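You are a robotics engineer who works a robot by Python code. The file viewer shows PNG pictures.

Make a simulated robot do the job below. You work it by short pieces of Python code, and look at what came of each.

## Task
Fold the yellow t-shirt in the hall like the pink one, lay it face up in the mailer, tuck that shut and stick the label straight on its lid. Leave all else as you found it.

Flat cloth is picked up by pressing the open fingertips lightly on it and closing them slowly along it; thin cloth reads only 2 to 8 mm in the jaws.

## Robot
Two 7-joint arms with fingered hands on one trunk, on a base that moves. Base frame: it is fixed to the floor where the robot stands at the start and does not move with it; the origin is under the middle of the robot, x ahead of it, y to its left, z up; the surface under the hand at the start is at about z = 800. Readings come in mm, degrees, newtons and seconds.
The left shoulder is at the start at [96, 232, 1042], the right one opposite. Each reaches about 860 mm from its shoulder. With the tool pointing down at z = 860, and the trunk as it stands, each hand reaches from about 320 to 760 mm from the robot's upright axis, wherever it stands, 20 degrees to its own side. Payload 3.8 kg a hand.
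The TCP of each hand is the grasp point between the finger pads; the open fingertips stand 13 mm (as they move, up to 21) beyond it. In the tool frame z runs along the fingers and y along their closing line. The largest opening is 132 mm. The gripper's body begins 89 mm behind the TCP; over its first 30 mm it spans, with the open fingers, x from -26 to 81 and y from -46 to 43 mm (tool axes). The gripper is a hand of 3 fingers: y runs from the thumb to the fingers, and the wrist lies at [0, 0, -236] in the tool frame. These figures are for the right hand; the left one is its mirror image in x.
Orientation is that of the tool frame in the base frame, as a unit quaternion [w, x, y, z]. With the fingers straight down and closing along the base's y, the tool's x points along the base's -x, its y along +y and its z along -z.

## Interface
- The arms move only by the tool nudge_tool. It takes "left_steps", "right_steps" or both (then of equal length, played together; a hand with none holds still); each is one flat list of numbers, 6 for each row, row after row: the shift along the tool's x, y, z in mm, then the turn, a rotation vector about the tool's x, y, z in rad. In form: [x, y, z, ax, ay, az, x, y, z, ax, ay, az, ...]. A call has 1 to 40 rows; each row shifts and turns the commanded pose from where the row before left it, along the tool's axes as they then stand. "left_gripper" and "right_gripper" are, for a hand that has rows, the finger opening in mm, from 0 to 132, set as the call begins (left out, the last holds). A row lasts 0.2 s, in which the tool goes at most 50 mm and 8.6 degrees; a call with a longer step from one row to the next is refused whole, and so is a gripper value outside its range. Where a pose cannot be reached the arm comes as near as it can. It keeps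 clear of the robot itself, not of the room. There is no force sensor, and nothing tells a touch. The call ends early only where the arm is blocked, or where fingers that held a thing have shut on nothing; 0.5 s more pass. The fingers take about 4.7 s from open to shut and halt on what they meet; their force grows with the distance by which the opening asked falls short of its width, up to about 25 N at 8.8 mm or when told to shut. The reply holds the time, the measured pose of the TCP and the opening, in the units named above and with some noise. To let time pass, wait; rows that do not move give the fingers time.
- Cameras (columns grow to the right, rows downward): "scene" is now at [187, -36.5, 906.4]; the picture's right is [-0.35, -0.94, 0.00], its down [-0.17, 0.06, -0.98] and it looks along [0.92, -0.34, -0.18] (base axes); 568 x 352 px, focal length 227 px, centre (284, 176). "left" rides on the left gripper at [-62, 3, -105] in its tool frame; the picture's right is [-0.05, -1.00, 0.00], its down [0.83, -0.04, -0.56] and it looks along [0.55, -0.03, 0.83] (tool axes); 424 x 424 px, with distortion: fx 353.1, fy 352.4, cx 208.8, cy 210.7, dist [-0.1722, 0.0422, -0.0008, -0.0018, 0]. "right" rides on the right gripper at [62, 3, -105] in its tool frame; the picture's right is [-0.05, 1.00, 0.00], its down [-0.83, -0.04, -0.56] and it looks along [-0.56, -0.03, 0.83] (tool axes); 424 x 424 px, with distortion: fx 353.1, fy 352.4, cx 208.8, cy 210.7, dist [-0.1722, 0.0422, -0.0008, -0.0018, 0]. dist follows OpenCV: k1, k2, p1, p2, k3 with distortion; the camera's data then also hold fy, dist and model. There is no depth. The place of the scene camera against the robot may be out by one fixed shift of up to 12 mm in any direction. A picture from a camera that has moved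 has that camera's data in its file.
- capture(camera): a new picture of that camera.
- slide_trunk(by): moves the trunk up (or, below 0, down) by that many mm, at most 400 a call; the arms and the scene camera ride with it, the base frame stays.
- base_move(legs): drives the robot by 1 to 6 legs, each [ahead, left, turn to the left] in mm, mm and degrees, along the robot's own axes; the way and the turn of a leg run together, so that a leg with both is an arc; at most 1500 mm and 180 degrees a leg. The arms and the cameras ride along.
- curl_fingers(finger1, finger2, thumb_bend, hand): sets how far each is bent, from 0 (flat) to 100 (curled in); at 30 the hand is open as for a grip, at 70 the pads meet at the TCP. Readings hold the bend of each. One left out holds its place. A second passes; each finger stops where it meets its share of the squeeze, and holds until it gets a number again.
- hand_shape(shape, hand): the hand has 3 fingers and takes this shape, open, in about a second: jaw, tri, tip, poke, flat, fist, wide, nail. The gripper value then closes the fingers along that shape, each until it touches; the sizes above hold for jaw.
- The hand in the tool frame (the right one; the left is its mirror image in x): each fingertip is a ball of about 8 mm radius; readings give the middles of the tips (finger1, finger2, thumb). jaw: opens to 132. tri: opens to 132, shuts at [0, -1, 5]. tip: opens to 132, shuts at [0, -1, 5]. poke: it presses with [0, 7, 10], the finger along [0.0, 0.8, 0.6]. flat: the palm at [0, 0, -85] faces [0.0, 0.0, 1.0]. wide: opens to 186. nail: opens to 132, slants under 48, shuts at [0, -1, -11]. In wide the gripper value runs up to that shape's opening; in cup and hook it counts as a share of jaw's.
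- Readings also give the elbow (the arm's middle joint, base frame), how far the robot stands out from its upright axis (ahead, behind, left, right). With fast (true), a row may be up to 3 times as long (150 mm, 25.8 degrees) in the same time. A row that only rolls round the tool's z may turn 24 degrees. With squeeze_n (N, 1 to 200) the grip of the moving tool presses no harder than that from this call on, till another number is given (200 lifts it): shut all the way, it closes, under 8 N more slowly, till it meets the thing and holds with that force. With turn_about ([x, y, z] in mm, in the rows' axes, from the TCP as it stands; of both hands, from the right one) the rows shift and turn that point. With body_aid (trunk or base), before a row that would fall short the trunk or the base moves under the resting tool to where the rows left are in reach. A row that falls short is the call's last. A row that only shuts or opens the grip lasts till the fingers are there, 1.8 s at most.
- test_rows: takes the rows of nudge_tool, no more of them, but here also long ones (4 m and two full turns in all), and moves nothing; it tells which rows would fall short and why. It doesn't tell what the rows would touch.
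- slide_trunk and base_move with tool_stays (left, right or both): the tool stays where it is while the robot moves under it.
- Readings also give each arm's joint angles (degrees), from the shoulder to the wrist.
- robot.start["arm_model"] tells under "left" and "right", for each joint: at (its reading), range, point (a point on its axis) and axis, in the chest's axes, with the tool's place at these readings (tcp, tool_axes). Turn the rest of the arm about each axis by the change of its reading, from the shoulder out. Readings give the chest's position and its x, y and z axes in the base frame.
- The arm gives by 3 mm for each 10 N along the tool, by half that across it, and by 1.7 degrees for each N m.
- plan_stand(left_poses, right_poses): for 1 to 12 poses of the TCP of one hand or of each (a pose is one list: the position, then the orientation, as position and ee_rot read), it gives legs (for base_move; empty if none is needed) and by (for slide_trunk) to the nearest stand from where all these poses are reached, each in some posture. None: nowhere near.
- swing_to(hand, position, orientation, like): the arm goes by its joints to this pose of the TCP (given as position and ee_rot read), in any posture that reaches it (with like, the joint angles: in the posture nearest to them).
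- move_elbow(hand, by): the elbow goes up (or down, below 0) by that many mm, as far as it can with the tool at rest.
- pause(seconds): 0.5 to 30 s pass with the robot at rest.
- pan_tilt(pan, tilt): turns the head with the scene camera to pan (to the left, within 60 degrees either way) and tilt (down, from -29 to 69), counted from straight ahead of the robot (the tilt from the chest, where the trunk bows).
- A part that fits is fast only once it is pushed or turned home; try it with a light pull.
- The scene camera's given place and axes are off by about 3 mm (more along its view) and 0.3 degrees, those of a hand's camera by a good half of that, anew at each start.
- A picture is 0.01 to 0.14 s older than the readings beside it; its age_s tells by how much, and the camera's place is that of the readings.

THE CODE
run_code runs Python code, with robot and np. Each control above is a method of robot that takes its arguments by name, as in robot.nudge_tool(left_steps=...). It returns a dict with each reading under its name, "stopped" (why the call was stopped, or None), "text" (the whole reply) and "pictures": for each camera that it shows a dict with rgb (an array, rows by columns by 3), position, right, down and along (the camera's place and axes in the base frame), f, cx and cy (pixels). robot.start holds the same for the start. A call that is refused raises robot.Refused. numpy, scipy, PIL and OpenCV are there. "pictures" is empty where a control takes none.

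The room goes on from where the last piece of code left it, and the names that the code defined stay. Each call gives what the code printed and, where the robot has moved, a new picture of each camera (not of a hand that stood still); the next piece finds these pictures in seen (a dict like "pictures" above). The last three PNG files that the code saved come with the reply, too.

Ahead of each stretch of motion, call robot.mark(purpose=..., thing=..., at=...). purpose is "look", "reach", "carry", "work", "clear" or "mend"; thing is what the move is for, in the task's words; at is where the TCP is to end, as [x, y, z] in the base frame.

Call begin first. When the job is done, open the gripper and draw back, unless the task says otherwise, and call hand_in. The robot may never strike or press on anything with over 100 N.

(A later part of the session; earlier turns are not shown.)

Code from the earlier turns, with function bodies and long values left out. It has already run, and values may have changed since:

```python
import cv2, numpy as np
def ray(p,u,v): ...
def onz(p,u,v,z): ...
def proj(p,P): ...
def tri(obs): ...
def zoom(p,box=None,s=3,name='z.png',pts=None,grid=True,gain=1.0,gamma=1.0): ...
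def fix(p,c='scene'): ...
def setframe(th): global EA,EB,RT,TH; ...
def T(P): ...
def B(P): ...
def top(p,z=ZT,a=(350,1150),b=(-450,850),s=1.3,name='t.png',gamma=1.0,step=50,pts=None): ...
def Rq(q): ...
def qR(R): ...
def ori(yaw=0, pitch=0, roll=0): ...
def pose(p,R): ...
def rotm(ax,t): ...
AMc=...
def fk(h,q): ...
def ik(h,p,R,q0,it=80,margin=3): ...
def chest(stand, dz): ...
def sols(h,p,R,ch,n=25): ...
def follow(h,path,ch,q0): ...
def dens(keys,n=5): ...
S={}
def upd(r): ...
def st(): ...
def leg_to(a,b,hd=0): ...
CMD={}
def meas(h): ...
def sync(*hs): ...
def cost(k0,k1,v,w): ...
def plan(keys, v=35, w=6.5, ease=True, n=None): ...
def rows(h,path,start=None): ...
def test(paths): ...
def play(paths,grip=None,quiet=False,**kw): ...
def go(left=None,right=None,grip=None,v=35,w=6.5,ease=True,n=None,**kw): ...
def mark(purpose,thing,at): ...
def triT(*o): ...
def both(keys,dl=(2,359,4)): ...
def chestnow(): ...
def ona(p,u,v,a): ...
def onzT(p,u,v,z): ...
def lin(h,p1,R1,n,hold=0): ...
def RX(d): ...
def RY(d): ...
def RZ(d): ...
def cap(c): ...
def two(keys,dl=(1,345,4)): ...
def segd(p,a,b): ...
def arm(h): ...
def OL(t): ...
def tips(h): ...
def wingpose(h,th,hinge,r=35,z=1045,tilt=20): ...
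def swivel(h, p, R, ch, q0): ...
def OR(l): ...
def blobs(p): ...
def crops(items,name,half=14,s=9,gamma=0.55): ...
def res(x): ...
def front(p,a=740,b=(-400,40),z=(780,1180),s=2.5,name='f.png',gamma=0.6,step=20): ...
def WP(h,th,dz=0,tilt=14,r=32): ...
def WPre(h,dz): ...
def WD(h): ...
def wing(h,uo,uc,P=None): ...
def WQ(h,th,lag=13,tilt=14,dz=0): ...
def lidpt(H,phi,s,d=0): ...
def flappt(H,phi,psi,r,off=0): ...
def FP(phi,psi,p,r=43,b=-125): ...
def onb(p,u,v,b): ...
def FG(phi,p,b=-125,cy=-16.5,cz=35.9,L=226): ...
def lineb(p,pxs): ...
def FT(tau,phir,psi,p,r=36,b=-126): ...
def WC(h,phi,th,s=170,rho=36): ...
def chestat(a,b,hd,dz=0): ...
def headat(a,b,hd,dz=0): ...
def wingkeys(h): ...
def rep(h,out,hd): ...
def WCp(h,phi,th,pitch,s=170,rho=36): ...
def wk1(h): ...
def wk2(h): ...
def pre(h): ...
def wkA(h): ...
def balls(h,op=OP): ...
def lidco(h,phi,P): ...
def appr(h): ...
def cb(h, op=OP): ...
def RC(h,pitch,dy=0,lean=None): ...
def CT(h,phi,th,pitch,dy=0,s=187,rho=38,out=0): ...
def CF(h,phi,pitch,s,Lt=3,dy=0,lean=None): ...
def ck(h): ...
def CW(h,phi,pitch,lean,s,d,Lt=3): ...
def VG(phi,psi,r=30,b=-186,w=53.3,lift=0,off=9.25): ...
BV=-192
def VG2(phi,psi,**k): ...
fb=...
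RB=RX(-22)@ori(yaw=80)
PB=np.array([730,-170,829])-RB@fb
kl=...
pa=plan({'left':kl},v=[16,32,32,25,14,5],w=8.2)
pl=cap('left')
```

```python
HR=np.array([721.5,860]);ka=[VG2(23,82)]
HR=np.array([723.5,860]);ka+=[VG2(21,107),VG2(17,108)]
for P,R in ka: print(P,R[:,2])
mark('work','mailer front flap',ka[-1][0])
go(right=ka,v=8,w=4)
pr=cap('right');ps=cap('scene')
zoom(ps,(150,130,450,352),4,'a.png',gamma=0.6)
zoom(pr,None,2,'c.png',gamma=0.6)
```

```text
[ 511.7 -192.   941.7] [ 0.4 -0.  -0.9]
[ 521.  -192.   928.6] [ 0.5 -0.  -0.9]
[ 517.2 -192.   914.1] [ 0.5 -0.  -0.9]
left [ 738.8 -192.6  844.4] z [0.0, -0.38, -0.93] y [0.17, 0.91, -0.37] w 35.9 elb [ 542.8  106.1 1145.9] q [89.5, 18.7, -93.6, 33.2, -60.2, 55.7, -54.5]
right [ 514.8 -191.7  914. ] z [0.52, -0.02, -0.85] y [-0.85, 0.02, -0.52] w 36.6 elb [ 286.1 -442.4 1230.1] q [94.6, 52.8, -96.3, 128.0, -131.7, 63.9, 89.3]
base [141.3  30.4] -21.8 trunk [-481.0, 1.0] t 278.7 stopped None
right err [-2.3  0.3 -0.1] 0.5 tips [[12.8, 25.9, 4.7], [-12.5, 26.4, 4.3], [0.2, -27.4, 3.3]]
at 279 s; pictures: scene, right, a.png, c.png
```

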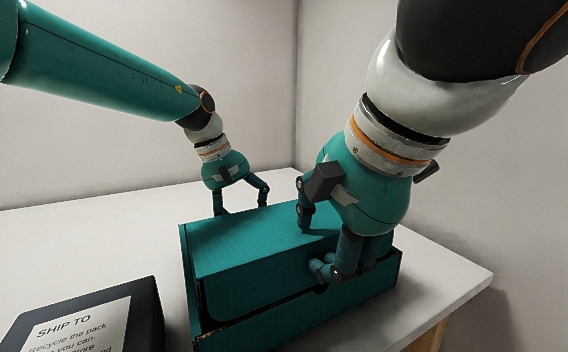

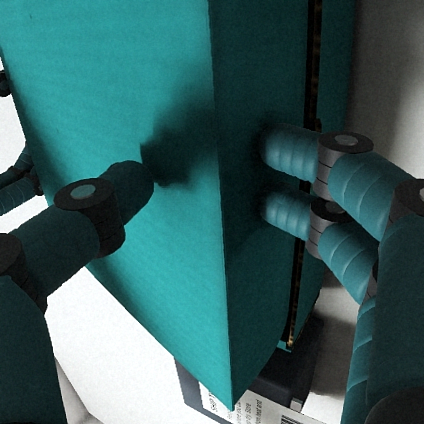

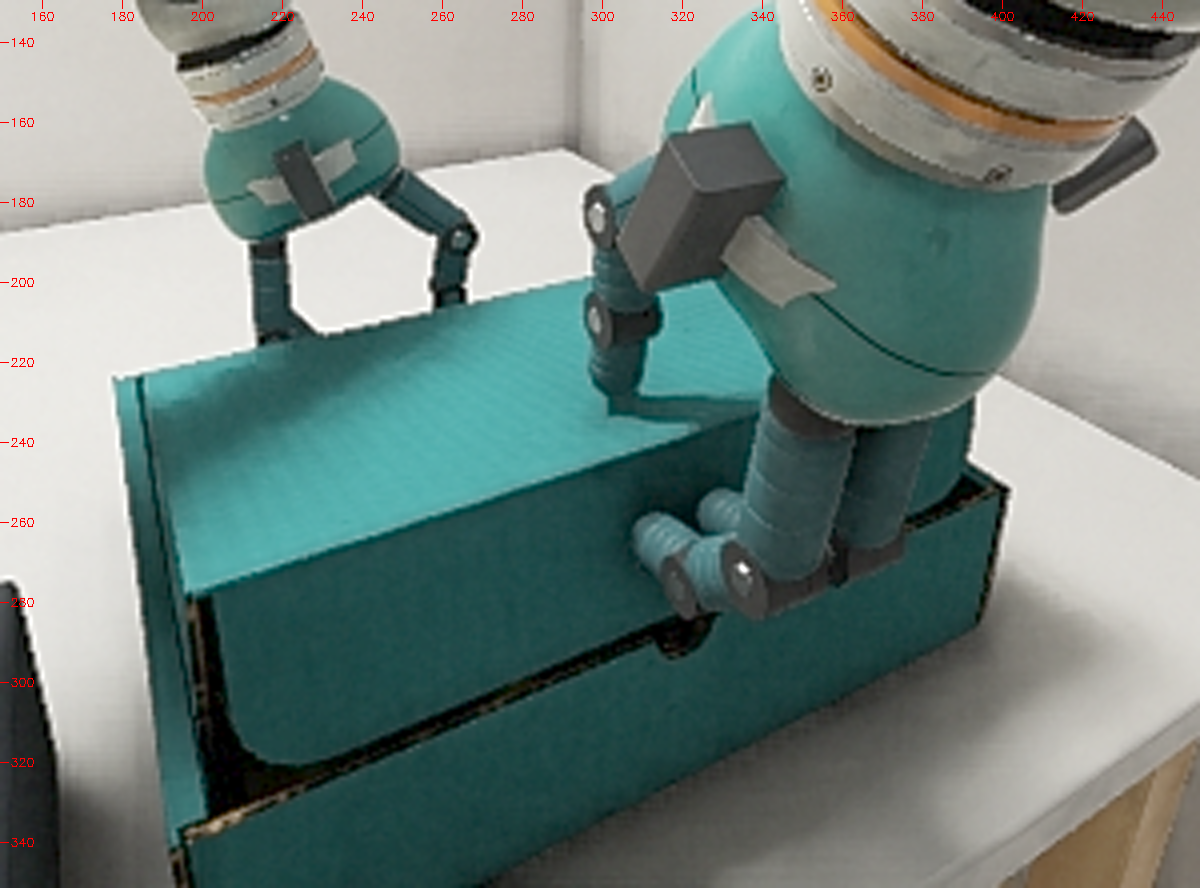

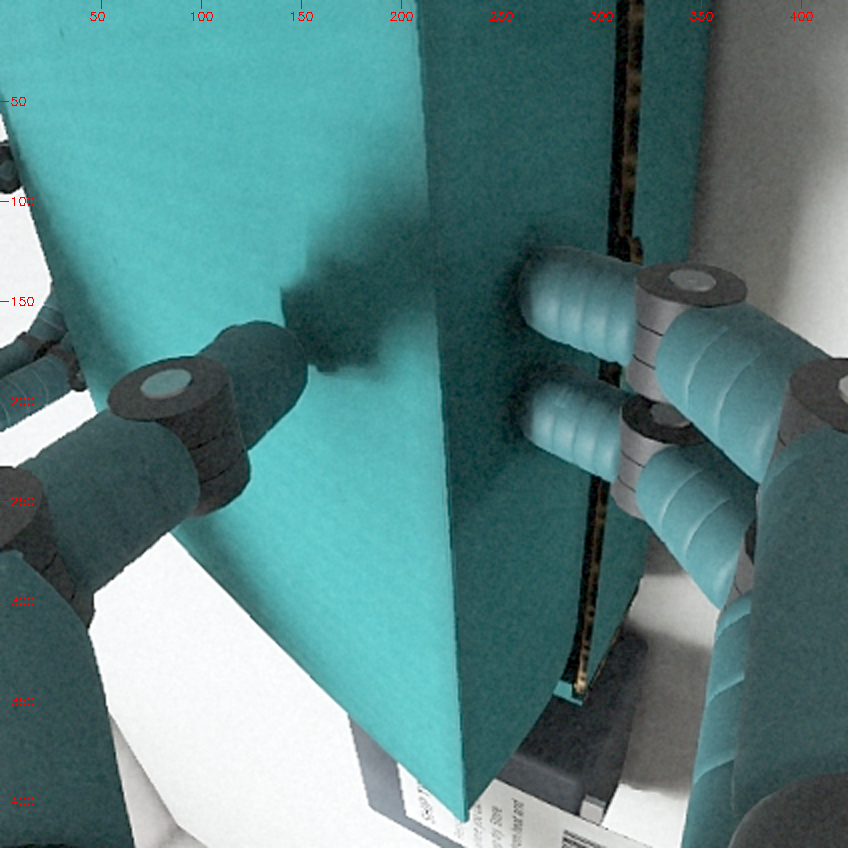

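```python
def line3(obs):
    # two image lines -> 3D line; return point at b=-190 and direction
    N=[];O=[]
    for p,(u1,v1),(u2,v2) in obs:
        o,d1=ray(fix(p),u1,v1);_,d2=ray(fix(p),u2,v2);o,d1,d2=T(o),T(d1),T(d2);n=np.cross(d1,d2);N.append(n/np.linalg.norm(n));O.append(o)
    def at(b): return np.linalg.solve(np.array([N[0],N[1],[0,1,0]]),np.array([N[0]@O[0],N[1]@O[1],b]))
    return at(-90),at(-190),at(-290)
print('flap edge',line3([(ps,(230,318),(312,281.5)),(pr,(306.5,10),(287,310))]))
print('rim outer',line3([(ps,(205,336.5),(395,255)),(pr,(321,10),(294,320))]))
print('crease',line3([(ps,(199,278),(325,236.5)),(pr,(209,10),(231,400))]))
print(tips('right'))
```

```text
flap edge (array([499. , -90. , 867.3]), array([ 496.6, -190. ,  872. ]), array([ 494.2, -290. ,  876.7]))
rim outer (array([495.8, -90. , 860.7]), array([ 494.9, -190. ,  859.6]), array([ 494.1, -290. ,  858.5]))
crease (array([509.8, -90. , 917.6]), array([ 507.5, -190. ,  919.2]), array([ 505.2, -290. ,  920.9]))
[[ 494.8 -203.9  896.5]
 [ 494.9 -178.6  896.6]
 [ 540.  -192.6  925.4]]
at 279 s; pictures: none, as the robot has not moved
```

```python
P,R=CMD['right']
go(right=[(P+np.array([5.5,0,3]),R)],v=3,n=3,ease=False)
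pr=cap('right');ps=cap('scene')
zoom(ps,(150,130,450,352),4,'a.png',gamma=0.6)
zoom(pr,None,2,'c.png',gamma=0.6)
```

```text
left [ 740.  -192.1  844.2] z [0.0, -0.38, -0.93] y [0.17, 0.91, -0.37] w 35.9 elb [ 542.8  106.1 1145.9] q [89.5, 18.7, -93.6, 33.1, -60.2, 55.6, -54.5]
right [ 519.5 -191.8  916.4] z [0.52, -0.02, -0.86] y [-0.86, 0.02, -0.52] w 36.3 elb [ 287.3 -442.2 1231.8] q [95.0, 52.5, -95.9, 127.2, -130.7, 63.7, 88.6]
base [141.3  30.4] -21.8 trunk [-481.0, 1.0] t 279.8 stopped None
right err [-3.2  0.2 -0.7] 0.6 tips [[12.3, 27.2, 6.2], [-12.5, 27.5, 5.5], [0.2, -27.4, 3.3]]
at 280 s; pictures: scene, right, a.png, c.png
```

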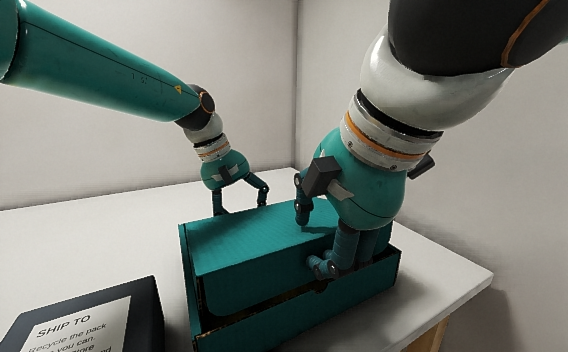

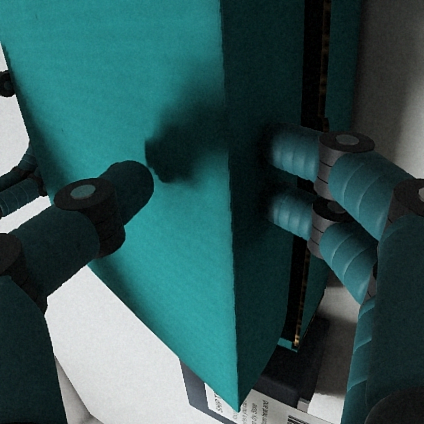

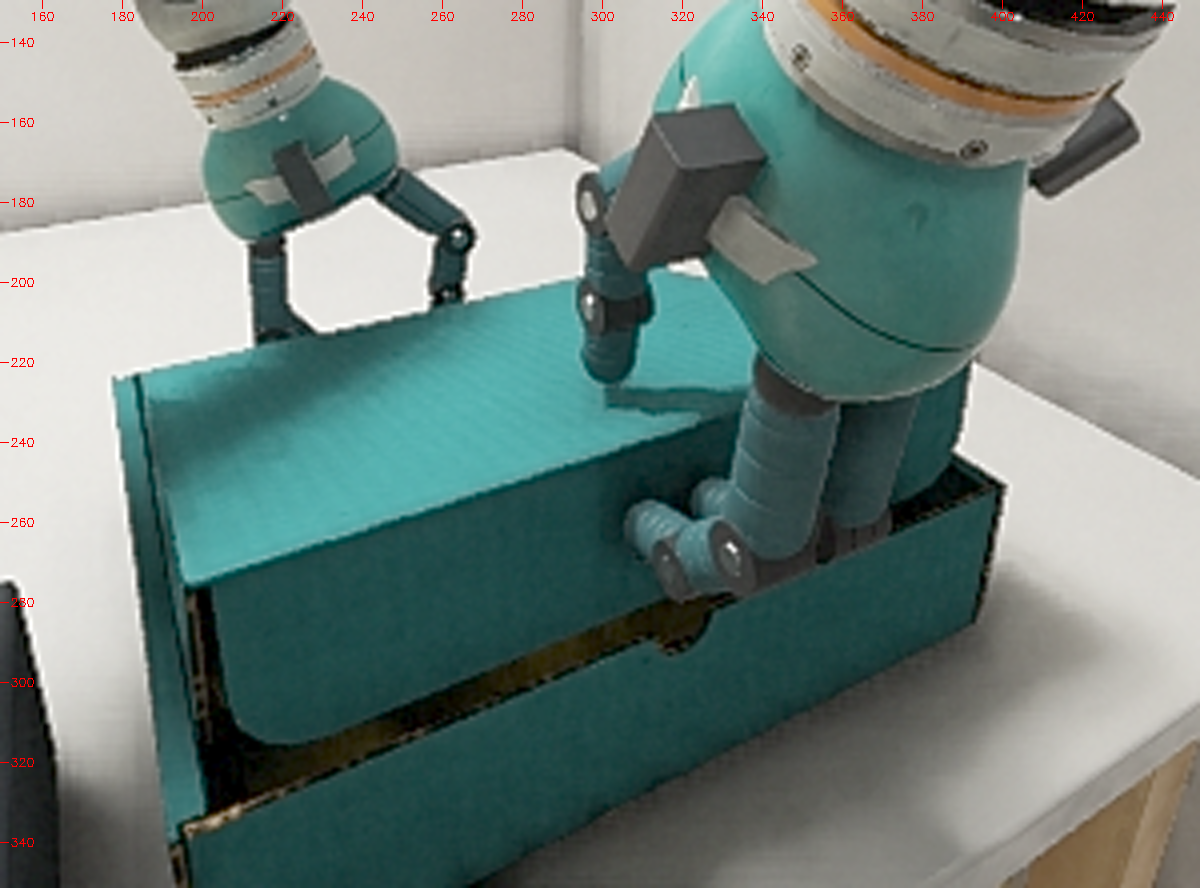

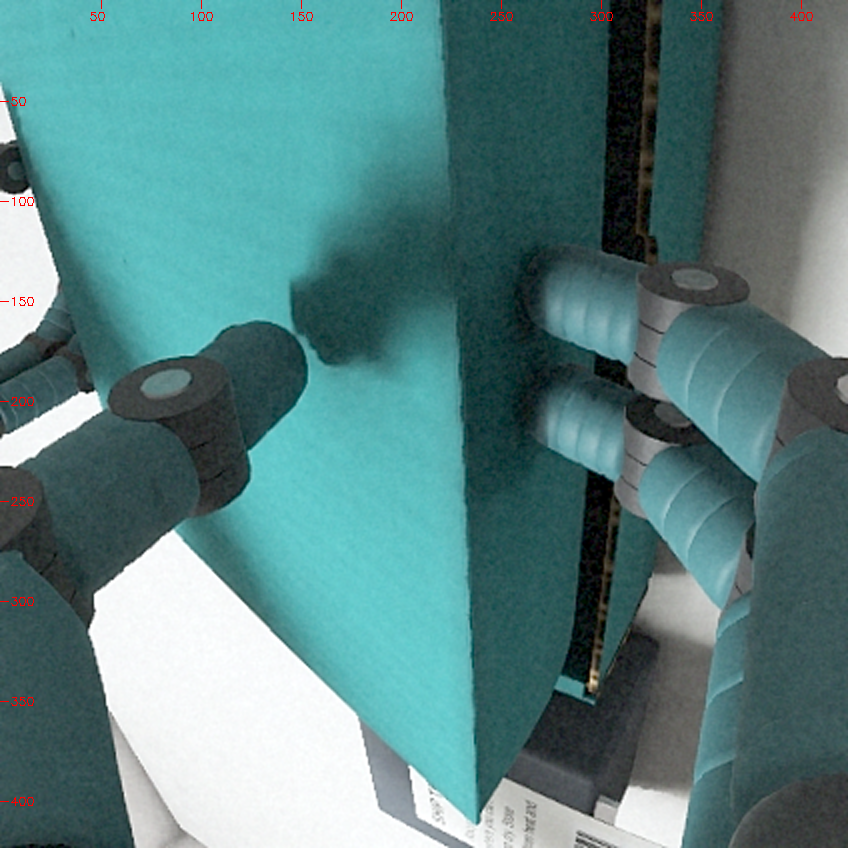

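```python
print('flap edge',line3([(ps,(230,313.5),(320,277)),(pr,(303.5,10),(287,300))]))
print('rim outer',line3([(ps,(205,336),(395,253)),(pr,(330,10),(301,320))]))
print('rim inner',line3([(ps,(205,333),(395,251)),(pr,(323,10),(296.5,320))]))
print('crease',line3([(ps,(199,275.5),(325,234)),(pr,(221,10),(238,400))]))
print(tips('right'))
pl=cap('left');zoom(pl,None,2,'b.png',gamma=0.6)
```

```text
flap edge (array([505.5, -90. , 865.1]), array([ 505.5, -190. ,  863. ]), array([ 505.5, -290. ,  860.9]))
rim outer (array([496.5, -90. , 860.8]), array([ 496. , -190. ,  860.5]), array([ 495.4, -290. ,  860.3]))
rim inner (array([499.3, -90. , 861.2]), array([ 498.5, -190. ,  861.1]), array([ 497.8, -290. ,  861.1]))
crease (array([509.8, -90. , 920.4]), array([ 508. , -190. ,  922.2]), array([ 506.1, -290. ,  924. ]))
[[ 499.  -203.5  897. ]
 [ 499.1 -178.7  897.5]
 [ 544.6 -192.7  927.7]]
at 280 s; pictures: b.png
```

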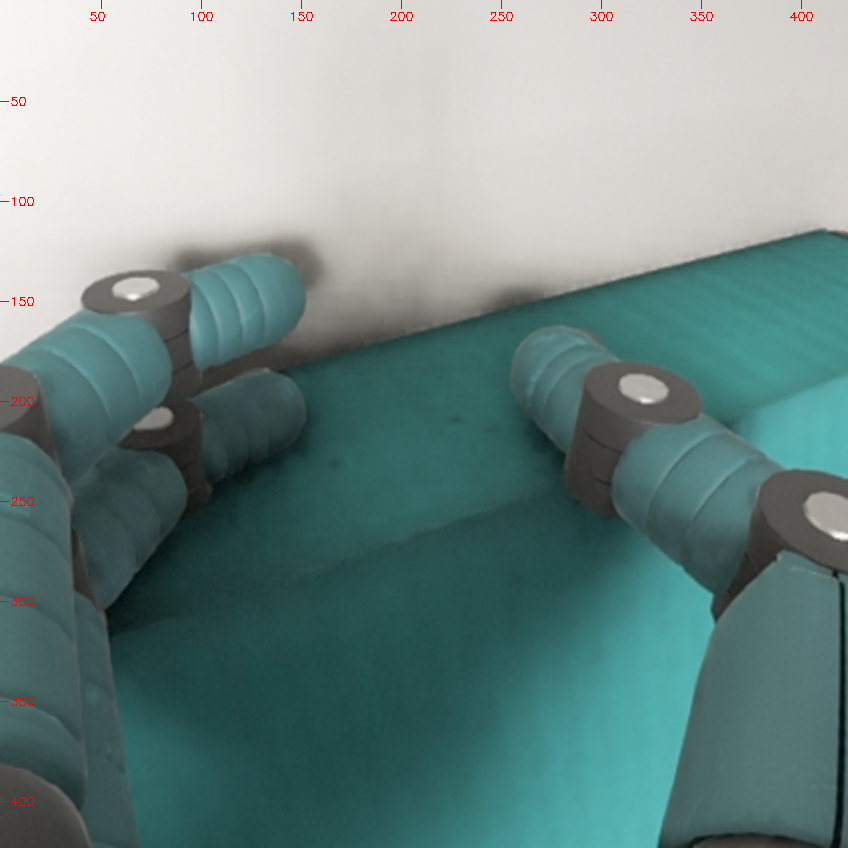

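```python
P,R=CMD['right'];err=meas('right')[0]-P
mark('work','mailer lid',[515,-192,876])
go(right=[(P+np.array([-1.5,0,-22]),R)],v=8,quiet=True)
print(tips('right'))
def TH_(a,z,p,op=52):
    R=RZ(-2)@RY(-p)@ori(yaw=180);return np.array([a,BV,z])-R@np.array([0,-9-op/2,4.]),R
go(right=[TH_(544,898,22),TH_(543,886,11),TH_(542,874,0)],v=8,w=4,grip={'right':52})
pr=cap('right');ps=cap('scene')
zoom(ps,(150,130,450,352),4,'a.png',gamma=0.6)
zoom(pr,None,2,'c.png',gamma=0.6)
```

```text
[[ 497.8 -203.9  877.7]
 [ 498.8 -179.1  877.4]
 [ 543.4 -192.8  906.2]]
left [ 737.  -193.3  843.6] z [-0.0, -0.38, -0.93] y [0.17, 0.91, -0.37] w 35.9 elb [ 541.7  105.8 1145.9] q [89.5, 18.6, -93.6, 33.4, -60.1, 55.7, -54.2]
right [ 507.7 -190.5  879.5] z [0.0, -0.0, -1.0] y [-1.0, 0.03, -0.0] w 52.5 elb [ 327.5 -401.8 1228.1] q [97.2, 42.7, -95.9, 101.8, -87.4, 67.5, 57.6]
base [141.3  30.4] -21.8 trunk [-481.0, 1.0] t 283.5 stopped None
right err [0.6 0.3 1.5] 0.1 tips [[12.2, 35.3, 5.0], [-12.3, 35.3, 4.4], [-0.7, -35.5, 4.0]]
at 284 s; pictures: scene, right, left, a.png, c.png
```

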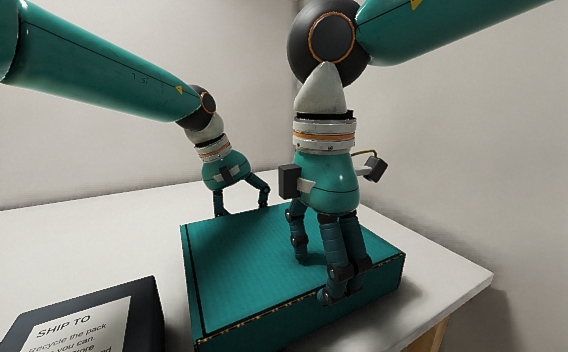

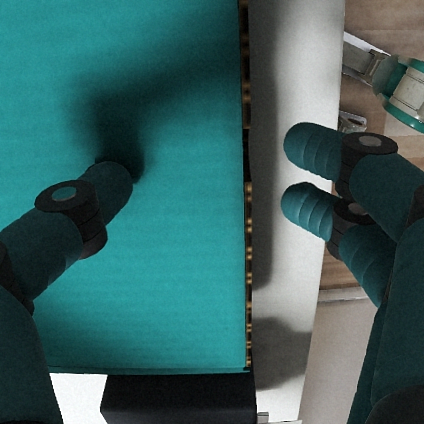

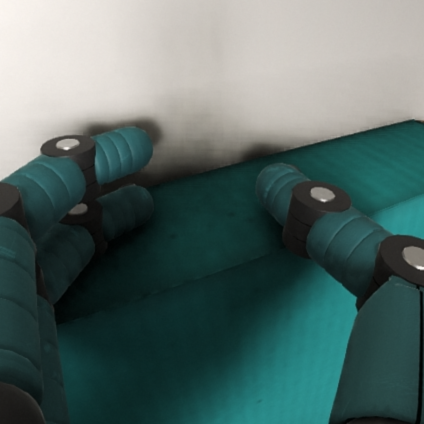

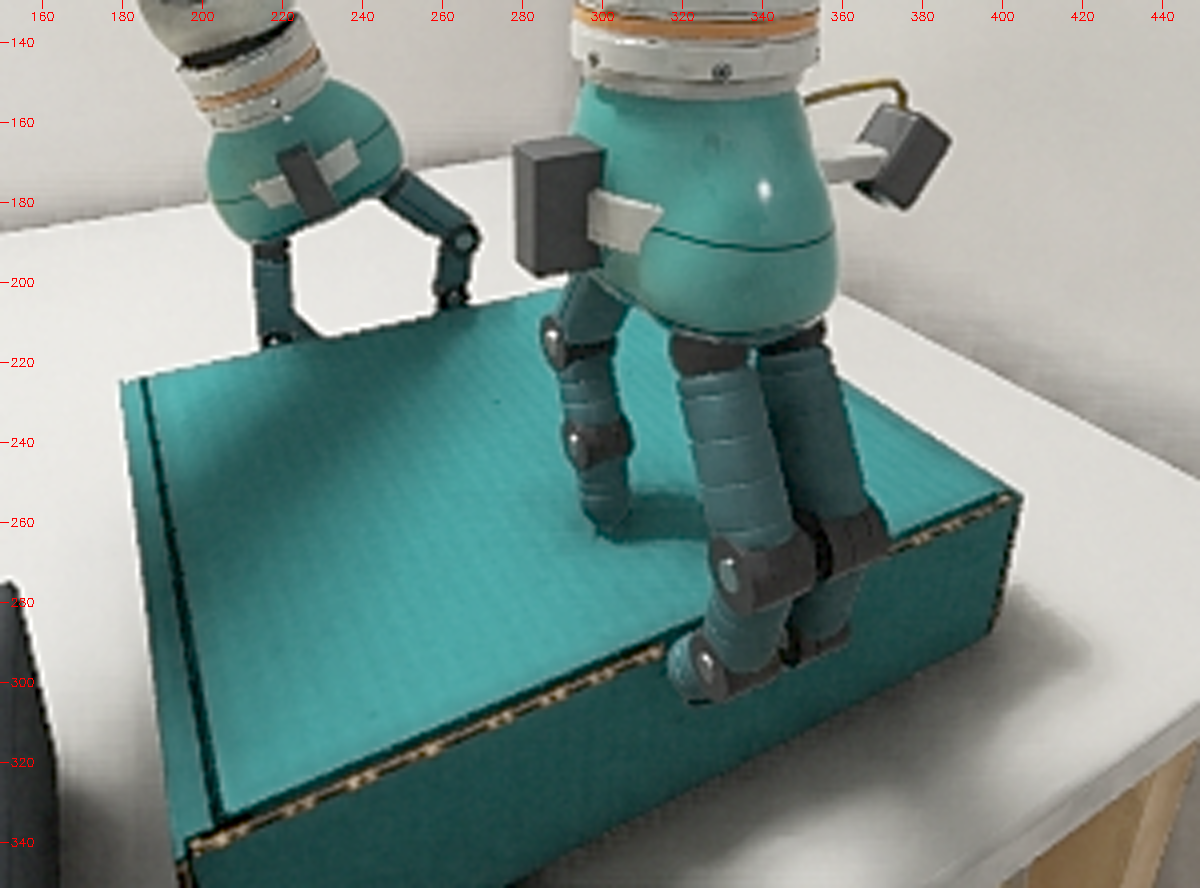

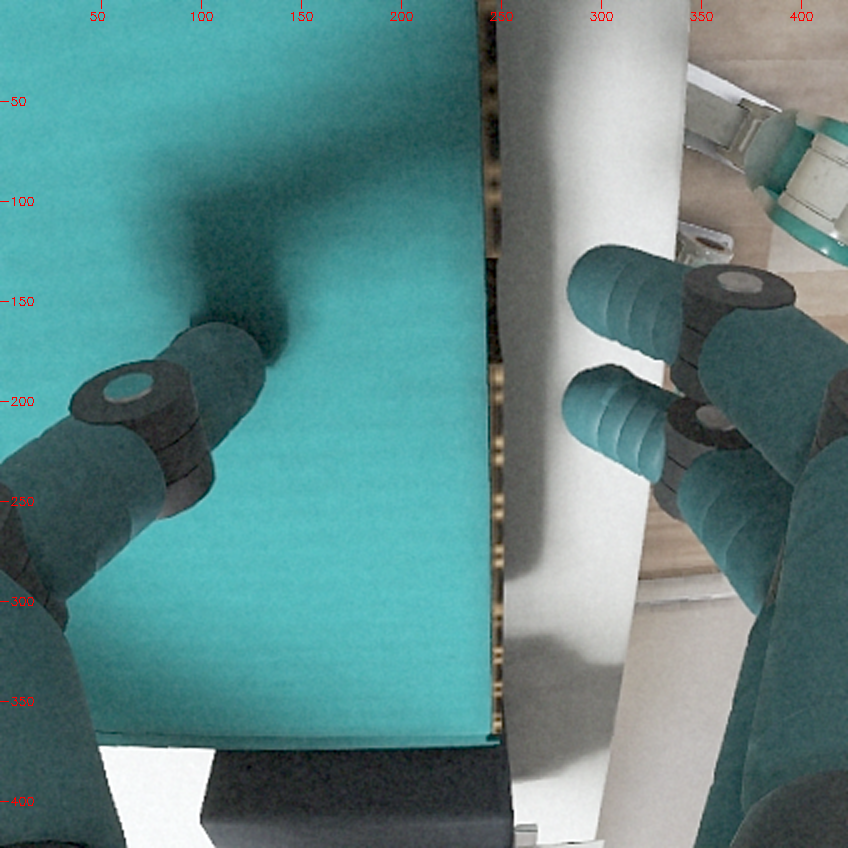

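```python
P,R=CMD['right']
mark('work','mailer lid',P+np.array([0,0,-9]))
go(right=[(P+np.array([0,0,-9]),R)],v=4,ease=False,n=3)
pr=cap('right');ps=cap('scene')
zoom(ps,(150,180,450,352),4,'a.png',gamma=0.6)
zoom(pr,None,2,'c.png',gamma=0.6);print(tips('right'))
```

```text
left [ 736.9 -193.2  843.6] z [-0.0, -0.38, -0.93] y [0.17, 0.91, -0.37] w 35.9 elb [ 543.5  106.7 1146.2] q [89.6, 18.9, -93.7, 33.8, -60.2, 55.6, -53.9]
right [ 508.1 -190.3  872.6] z [0.01, -0.0, -1.0] y [-1.0, 0.03, -0.01] w 51.8 elb [ 328.9 -400.1 1228.3] q [97.6, 42.4, -97.4, 101.7, -87.8, 65.9, 58.0]
base [141.3  30.4] -21.8 trunk [-481.0, 1.0] t 284.6 stopped None
right err [1.1 0.5 3.6] 0.5 tips [[12.2, 35.3, 5.0], [-12.3, 35.3, 4.4], [0.1, -34.0, 3.8]]
[[ 472.5 -201.3  867.3]
 [ 473.3 -176.9  867.9]
 [ 542.1 -191.5  869.1]]
at 285 s; pictures: scene, right, a.png, c.png
```

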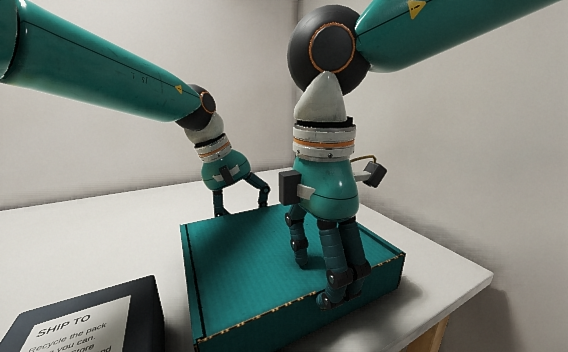

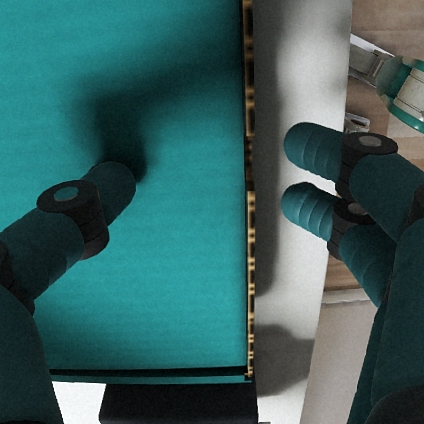

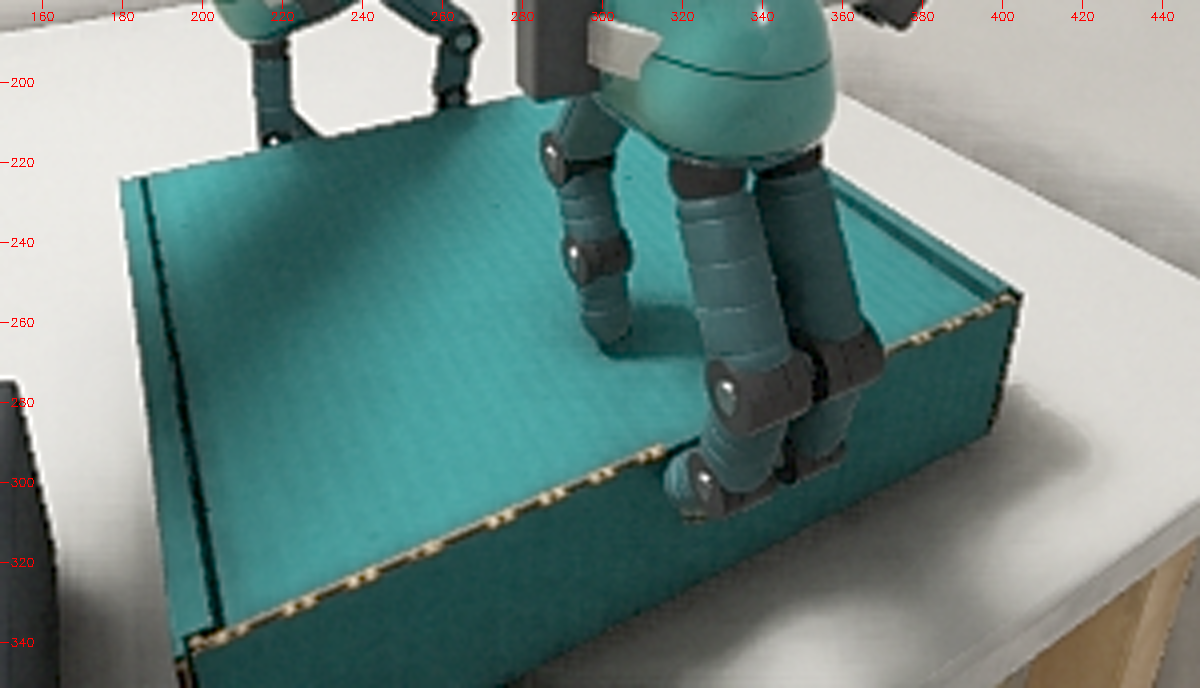

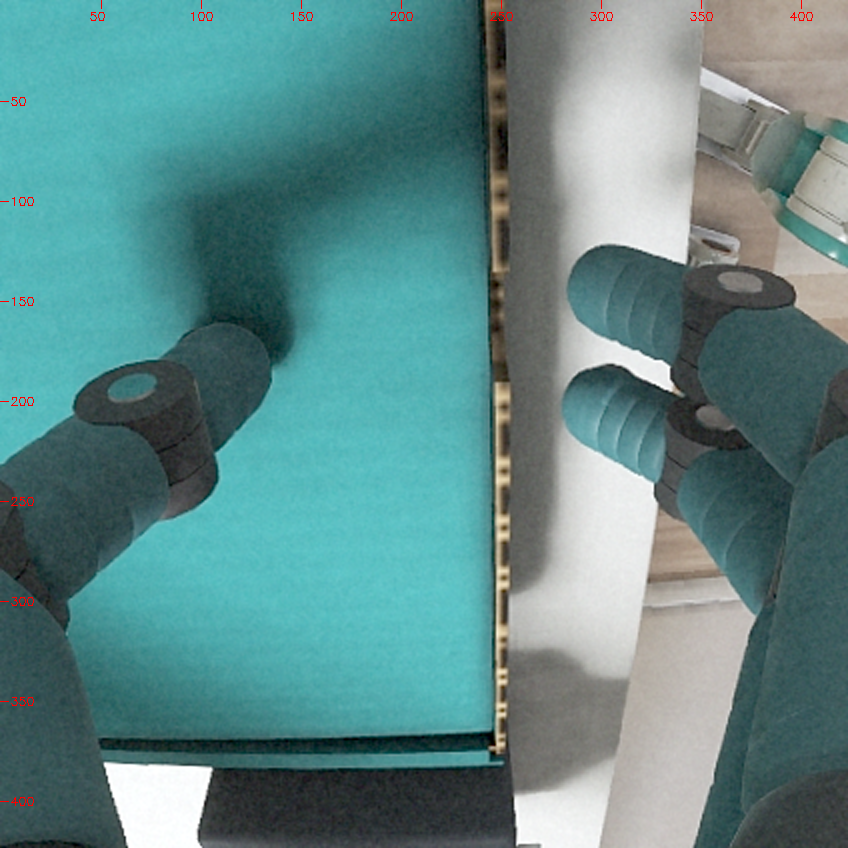

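```python
sync('left','right')
kl=[(CMD['left'][0]+np.array([10,8,45]),CMD['left'][1]),(np.array([730,-110,950.]),RX(-20)@ori(yaw=55)),(np.array([660,20,990.]),RY(-25)@RX(-8)@ori(yaw=10))]
kr=[(CMD['right'][0]+np.array([0,0,22]),CMD['right'][1]),(np.array([530,-220,935.]),ori(yaw=-175)),(np.array([600,-300,965.]),ori(yaw=-165))]
pa=plan({'left':kl,'right':kr},v=[16,30,35],w=8);test(pa)
mark('clear','mailer',kl[-1][0])
play(pa,grip={'left':30})
pl=cap('left');pr=cap('right');ps=cap('scene')
zoom(ps,(0,150,450,352),3,'a.png',gamma=0.6)
zoom(pl,None,2,'b.png',gamma=0.6);zoom(pr,None,2,'c.png',gamma=0.6)
```

```text
every row is in reach
left fingertips at the last pose, as now bent (base frame): [[635.0, -263.0, 999.0], [642.0, -241.0, 994.0], [590.0, -241.0, 976.0]]
right fingertips at the last pose, as now bent (base frame): [[394.0, -521.0, 956.0], [397.0, -498.0, 956.0], [464.0, -520.0, 956.0]]
left [660.9  19.2 991.6] z [0.42, -0.14, -0.9] y [0.9, 0.17, 0.4] w 29.2 elb [ 538.9  322.8 1330.9] q [115.7, 65.2, -109.3, 120.1, -105.5, 58.6, -65.9]
right [ 599.4 -300.4  961. ] z [-0.01, -0.0, -1.0] y [-0.96, -0.26, 0.01] w 52.5 elb [ 324.3 -402.  1246.9] q [100.1, 44.2, -90.3, 73.4, -76.1, 79.5, 10.6]
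base [141.3  30.4] -21.8 trunk [-481.0, 1.0] t 288.3 stopped None
left err [ 0.9 -0.8  1.6] 0.1 tips [[-11.9, 22.9, 4.7], [12.1, 23.1, 5.2], [0.1, -23.6, 3.8]]
right err [-0.6 -0.4 -4. ] 0.5 tips [[12.2, 35.3, 5.0], [-12.3, 35.3, 4.4], [-0.9, -35.1, 5.0]]
at 288 s; pictures: scene, right, left, a.png, b.png, c.png
```

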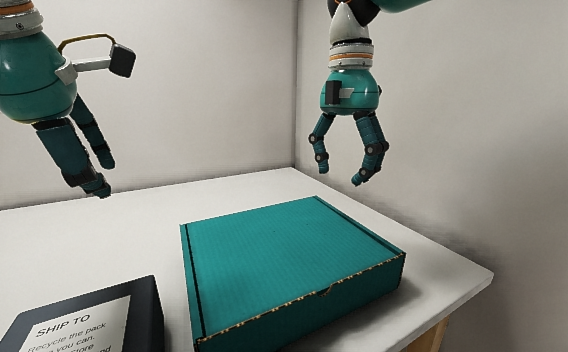

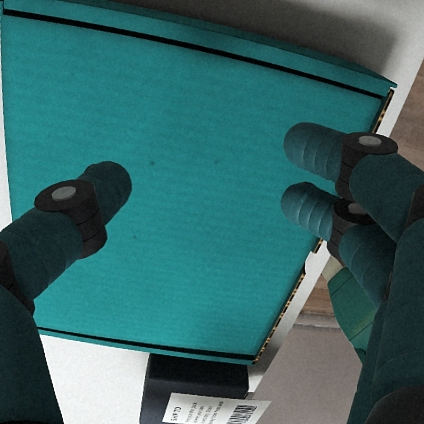

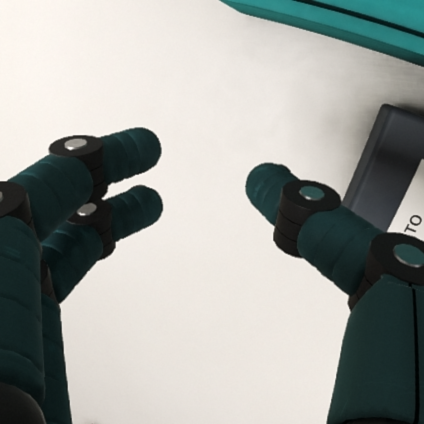

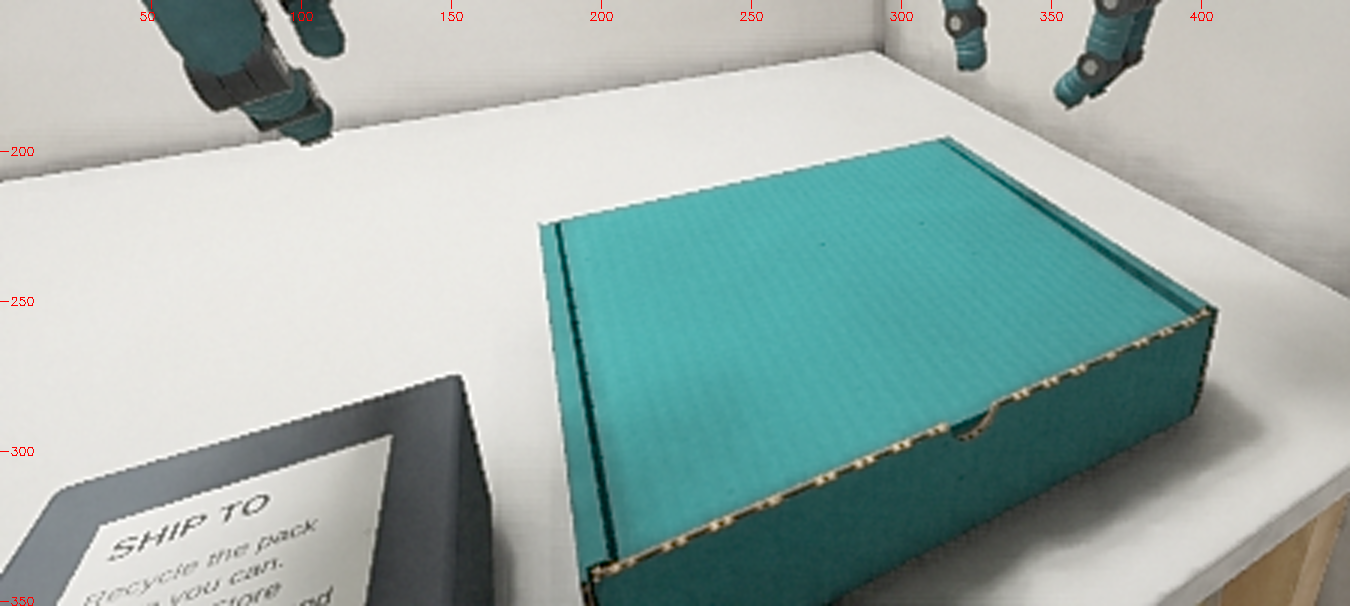

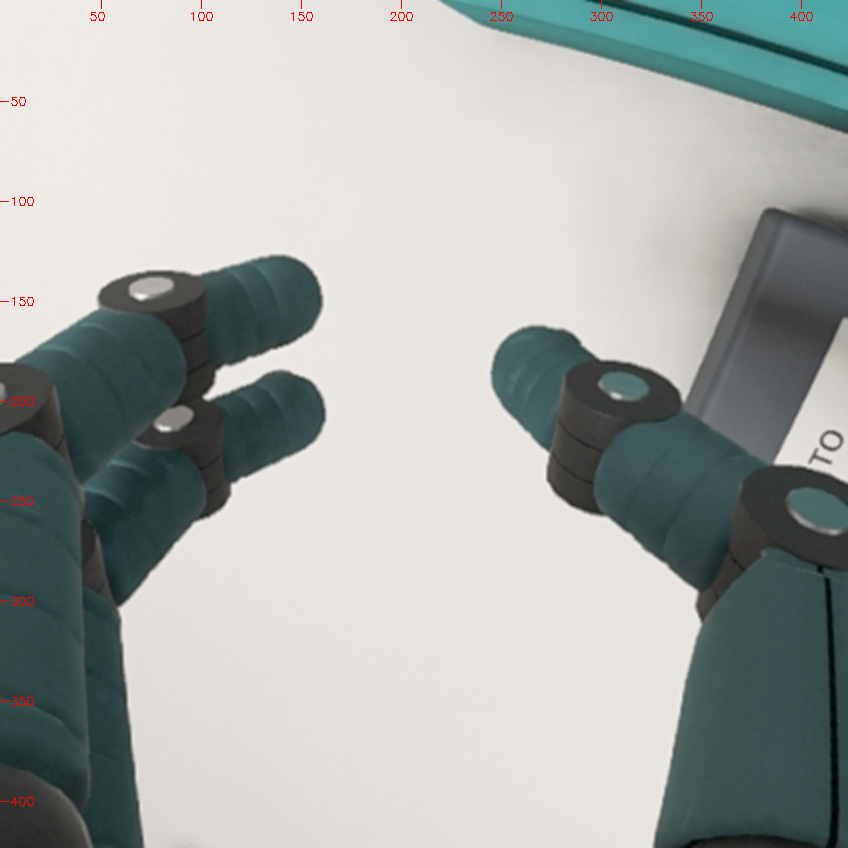

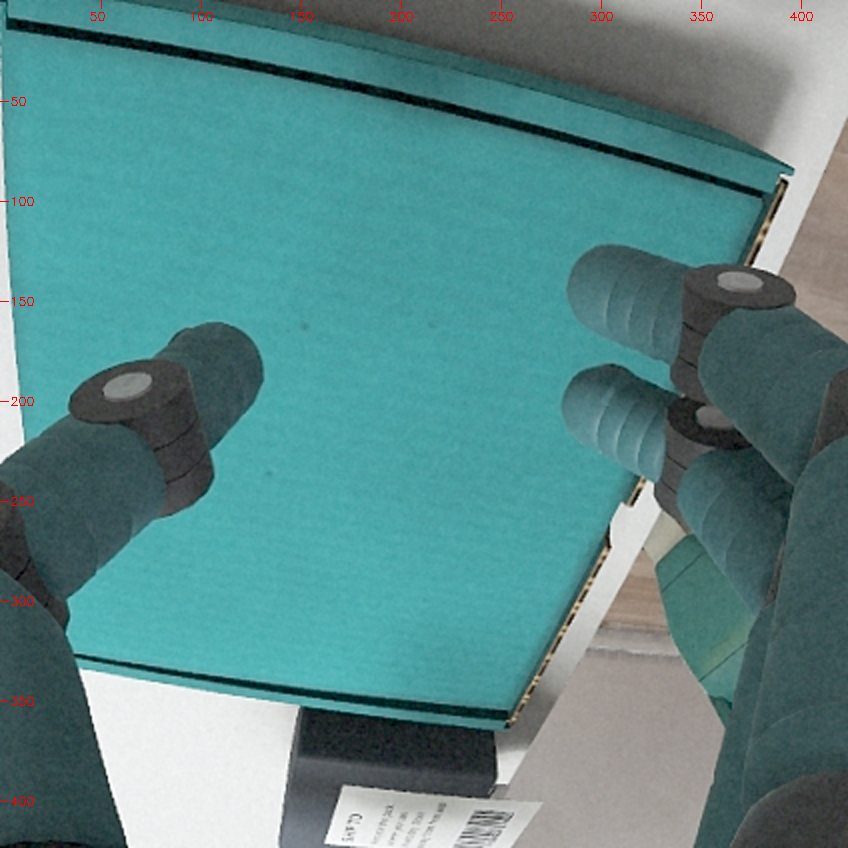

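```python
print('box scene',[onzT(ps,u,v,860).round(1).tolist() for u,v in[(405.5,253),(316,195.5),(179.5,224.5),(193.5,338.5)]])
print('box right',[onzT(pr,u,v,860).round(1).tolist() for u,v in[(396,86),(254,364),(5,12),(380,97),(40,328)]])
print('label far R',triT((ps,130,294.5),(pr,170,392)),'near R',onzT(pr,271,401,873),'far L',onzT(ps,33,325,873),'disp',onzT(ps,153,275,873),onzT(ps,19,313.5,873))
def LP(a,b,z,p,yaw=0): return np.array([a,b,z],float),ori(yaw=yaw,pitch=p)
Lks=[LP(470,30,990,40),LP(425,43,893,70),LP(468,43,877,70),LP(465,43,930,62),LP(520,-100,950,62),LP(565,-190,908,62),LP(500,-190,930,62)]
RP=RY(-10)@RX(20)@ori(yaw=-160)
Rks=[(np.array([600,-300,960.]),RP),(np.array([650,-195,875.]),RP),(np.array([570,-195,875.]),RP)]
for stand in [(0,-30,-10,0),(0,-30,-10,-100),(-30,-20,-10,-100),(20,20,-20,-80),(-20,20,-20,-80),(-20,0,-15,-150),(0,-60,0,-100)]:
    ch=chestat(*stand);hd=headat(*stand);print('stand',stand,'head',hd)
    for h,ks in(('left',Lks),('right',Rks)):
        d=np.array([stand[0]-141.3,stand[1]-30.4,stand[3]])
        out=follow(h,dens([(CMD[h][0]+d,CMD[h][1])]+ks,5),ch,S[h+'_joint angles'])[4::5]
        q=np.array([o[0] for o in out])
        print('  ',h,'err',[round(o[1]) for o in out],'elb b',[round(o[2][3][1]) for o in out],'hd',round(min(np.linalg.norm(o[2][5]-hd) for o in out)),q.min(0).round(),q.max(0).round())
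```

```text
box scene [[487.6, -335.9, 860.0], [718.4, -340.8, 860.0], [726.8, -50.2, 860.0], [499.4, -45.7, 860.0]]
box right [[489.8, -338.6, 860.0], [494.8, -45.3, 860.0], [720.6, -332.3, 860.0], [497.1, -329.5, 860.0], [714.4, -57.0, 860.0]]
label far R (array([574.8,   9.7, 870.8]), [0.8, 0.8]) near R [459.3   7.7 873. ] far L [572.   85.2 873. ] disp [592.  -12.9 873. ] [594.8 103.  873. ]
stand (0, -30, -10, 0) head [ 198.5  -72.5 1077. ]
   left err [0, 0, 0, 0, 0, 0, 0] elb b [272, 108, 119, 148, 80, 25, 16] hd 117 [ 104.    3. -140.   77. -158.   71.  -56.] [ 119.   52. -113.  134. -125.  111.  -10.]
   right err [0, 9, 0] elb b [-424, -270, -406] hd 390 [ 88.  13. -88.  11. -70.  55. -23.] [ 91.  44. -80.  64. -63.  71.   5.]
stand (0, -30, -10, -100) head [198.5 -72.5 977. ]
   left err [0, 8, 0, 2, 0, 0, 0] elb b [301, -7, 73, 100, 40, -9, -14] hd 107 [ 129.    0. -144.   85. -146.   55.  -69.] [ 147.   60. -107.  141. -108.   91.   12.]
   right err [0, 3, 0] elb b [-416, -270, -416] hd 407 [ 95.  16. -84.  11. -68.  64. -20.] [ 99.  45. -79.  68. -63.  80.   8.]
stand (-30, -20, -10, -100) head [168.5 -62.5 977. ]
   left err [0, 0, 0, 0, 0, 0, 0] elb b [302, 194, 207, 246, 141, 64, 62] hd 111 [ 112.   11. -127.   77. -158.   69.  -73.] [ 129.   58. -107.  139. -107.  107.  -28.]
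   right err [1, 26, 0] elb b [-319, -280, -374] hd 437 [ 98.  20. -94.  11. -62.  63. -27.] [102.  38. -79.  55. -54.  89.  -2.]
stand (20, 20, -20, -80) head [208.1 -56.4 997. ]
   left err [0, 0, 0, 7, 0, 0, 0] elb b [284, -61, 12, 36, 17, -18, -22] hd 102 [ 130.  -20. -144.   84. -130.   55.  -55.] [ 152.   58. -108.  141.  -97.   89.   28.]
   right err [1, 21, 0] elb b [-297, -260, -359] hd 403 [ 98.  14. -93.  11. -63.  62. -32.] [102.  34. -78.  58. -55.  89.  -6.]
stand (-20, 20, -20, -80) head [168.1 -56.4 997. ]
   left err [0, 0, 0, 0, 0, 0, 0] elb b [296, 125, 142, 190, 116, 52, 45] hd 108 [ 113.   12. -133.   79. -147.   74.  -62.] [ 128.   60. -110.  139. -109.  111.  -13.]
   right err [31, 52, 0] elb b [-319, -266, -299] hd 435 [ 99.  15. -93.  22. -54.  65. -27.] [102.  27. -89.  33. -53.  79. -17.]
stand (-20, 0, -15, -150) head [174.1 -59.7 927. ]
   left err [0, 11, 0, 0, 0, 0, 0] elb b [315, 17, 87, 147, 74, 17, 16] hd 104 [ 135.    4. -144.   81. -139.   55.  -75.] [ 153.   62. -105.  141.  -99.   82.    7.]
   right err [23, 39, 23] elb b [-347, -295, -241] hd 467 [103.  13. -92.   5. -53.  70. -24.] [108.  35. -89.  28. -51.  88. -14.]
stand (0, -60, 0, -100) head [202.9 -67.4 977. ]
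   left err [0, 0, 0, 0, 0, 0, 0] elb b [296, 38, 90, 126, 44, -9, -15] hd 111 [ 129.   -3. -144.   82. -154.   53.  -77.] [ 146.   55. -106.  141. -108.   88.    4.]
   right err [0, 0, 0] elb b [-482, -387, -459] hd 406 [ 94.  42. -87.  51. -71.  59.   2.] [ 97.  63. -82.  82. -63.  74.  19.]
at 288 s; pictures: none, as the robot has not moved
```

```python
Rpk=ori(yaw=-28,pitch=80);Rpl=RY(22)@Rpk
Ppk=np.array([470,40,877.])
Lks=[(np.array([430,90,960.]),ori(yaw=-15,pitch=55)),(Ppk-45*Rpk[:,2],Rpk),(Ppk,Rpk),(Ppk+np.array([8,0,55]),RY(15)@Rpk),(np.array([520,-80,960.]),Rpl),(np.array([580,-195,915.]),Rpl),(np.array([570,-195,885.]),RY(35)@Rpk),(np.array([500,-170,930.]),RY(35)@Rpk)]
Rks=[(np.array([630,-290,940.]),RP),(np.array([655,-195,875.]),RP),(np.array([565,-195,875.]),RP)]
for stand in [(0,-45,-4,0),(20,-45,-4,0),(20,-40,-6,0),(40,-40,-6,0),(20,-45,-4,-80)]:
    ch=chestat(*stand);hd=headat(*stand);print('stand',stand,'head',hd)
    for h,ks in(('left',Lks),('right',Rks)):
        Rz=RZ(stand[2]+21.8);p0=np.array([stand[0],stand[1],stand[3]])+Rz@(CMD[h][0]-np.array([141.3,30.4,0]))
        out=follow(h,dens([(p0,Rz@CMD[h][1])]+ks,5),ch,S[h+'_joint angles'])[4::5]
        q=np.array([o[0] for o in out])
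        print('  ',h,p0.round(),'err',[round(o[1]) for o in out],'elb b',[round(o[2][3][1]) for o in out],'hd',round(min(np.linalg.norm(o[2][5]-hd) for o in out)),q.min(0).round(),q.max(0).round())
```

```text
stand (0, -45, -4, 0) head [ 201.9  -66.5 1077. ]
   left [497. 104. 990.] err [35, 37, 38, 9, 19, 15, 0, 0] elb b [404, 376, 358, 297, 328, 135, 159, 196] hd 154 [  -4.   19. -113.   84. -159.   22. -169.] [ 105.   48.  -14.  139. -149.   84.  -54.]
   right [ 538. -219.  965.] err [0, 0, 0] elb b [-424, -324, -438] hd 387 [ 85.  26. -87.  28. -75.  53. -12.] [ 88.  48. -80.  75. -66.  69.  13.]
stand (20, -45, -4, 0) head [ 221.9  -66.5 1077. ]
   left [517. 104. 990.] err [51, 137, 136, 25, 25, 18, 0, 0] elb b [274, 134, 136, 385, 330, 108, 164, 196] hd 95 [  15.   16. -132.   88. -158.   41. -148.] [ 121.   48.  -23.  141. -152.  112.  -30.]
   right [ 558. -219.  965.] err [0, 0, 0] elb b [-449, -367, -452] hd 370 [ 86.  34. -88.  45. -77.  51.  -6.] [ 87.  51. -81.  82. -67.  66.  18.]
stand (20, -40, -6, 0) head [ 221.   -68.6 1077. ]
   left [522.  91. 990.] err [81, 140, 144, 119, 73, 17, 0, 0] elb b [174, 57, 60, 134, 10, 94, 159, 188] hd 95 [  99.    3. -143.   89. -158.   41.  -59.] [ 143.   33. -106.  136. -146.  111.   -7.]
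   right [ 551. -233.  965.] err [0, 0, 0] elb b [-436, -350, -445] hd 370 [ 86.  30. -88.  39. -77.  52.  -8.] [ 88.  48. -80.  79. -66.  67.  15.]
stand (40, -40, -6, 0) head [ 241.   -68.6 1077. ]
   left [542.  91. 990.] err [85, 110, 113, 103, 67, 13, 0, 0] elb b [122, 5, 12, 15, 14, 72, 149, 172] hd 85 [ 103.   -4. -141.   93. -160.   43.  -52.] [ 143.   29. -110.  138. -147.  109.    1.]
   right [ 571. -233.  965.] err [0, 0, 0] elb b [-457, -381, -457] hd 353 [ 86.  35. -89.  51. -79.  50.  -4.] [ 87.  52. -81.  85. -67.  65.  19.]
stand (20, -45, -4, -80) head [221.9 -66.5 997. ]
   left [517. 104. 910.] err [80, 49, 47, 14, 0, 0, 0, 0] elb b [283, 396, 375, 263, 314, 212, 209, 236] hd 158 [  -2.   14. -143.   94. -161.   31. -168.] [ 148.   54.   -8.  138. -136.   77.  -59.]
   right [ 558. -219.  885.] err [0, 0, 0] elb b [-448, -379, -459] hd 382 [ 92.  38. -85.  50. -74.  58.  -4.] [ 94.  55. -80.  85. -65.  73.  19.]
at 288 s; pictures: none, as the robot has not moved
```

```python
import itertools,time
def evalst(stand,h,ks,n=3):
    ch=chestat(*stand);hd=headat(*stand)
    Rz=RZ(stand[2]+21.8);p0=np.array([stand[0],stand[1],stand[3]])+Rz@(CMD[h][0]-np.array([141.3,30.4,0]))
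    out=follow(h,dens([(p0,Rz@CMD[h][1])]+ks,n),ch,S[h+'_joint angles'])
    q=np.array([o[0] for o in out]);rg=AMc[h]['rg']
    return max(o[1] for o in out),min((q-rg[:,0]).min(),(rg[:,1]-q).min()),min(np.linalg.norm(o[2][5]-hd) for o in out),np.array([o[2][3] for o in out]),q
def LK(yaw,pp=78):
    Rpk=ori(yaw=yaw,pitch=pp);Rpl=RY(pp-60)@Rpk
    return [(Ppk-50*Rpk[:,2]+np.array([0,0,25]),ori(yaw=yaw,pitch=pp-10)),(Ppk-35*Rpk[:,2],Rpk),(Ppk,Rpk),(Ppk+np.array([8,0,55]),RY(12)@Rpk),(np.array([520,-80,960.]),Rpl),(np.array([580,-195,915.]),Rpl),(np.array([570,-195,885.]),RY(pp-45)@Rpk)]
t0=time.time();res=[]
for a,b,hd_,dz,yaw in itertools.product([-140,-90,-40],[-100,-50,0],[-12,0],[0,-120],[0,-12]):
    e,m,hh,el,q=evalst((a,b,hd_,dz),'left',LK(yaw))
    if e<2: res.append((round(m),round(hh),(a,b,hd_,dz),yaw))
for r in sorted(res,key=lambda r:-min(r[0]*10,r[1]-60))[:25]:print(r)
print(time.time()-t0)
```

```text
(4, 126, (-40, 0, -12, 0), 0)
(4, 101, (-40, 0, -12, -120), 0)
(3, 169, (-90, -50, -12, -120), 0)
(3, 133, (-90, -50, 0, -120), 0)
(3, 151, (-90, 0, -12, 0), 0)
(3, 131, (-90, 0, -12, -120), 0)
(3, 105, (-40, -50, 0, -120), 0)
(3, 98, (-40, 0, 0, 0), 0)
(4, 62, (-40, 0, 0, -120), 0)
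16.91667079925537
at 288 s; pictures: none, as the robot has not moved
```

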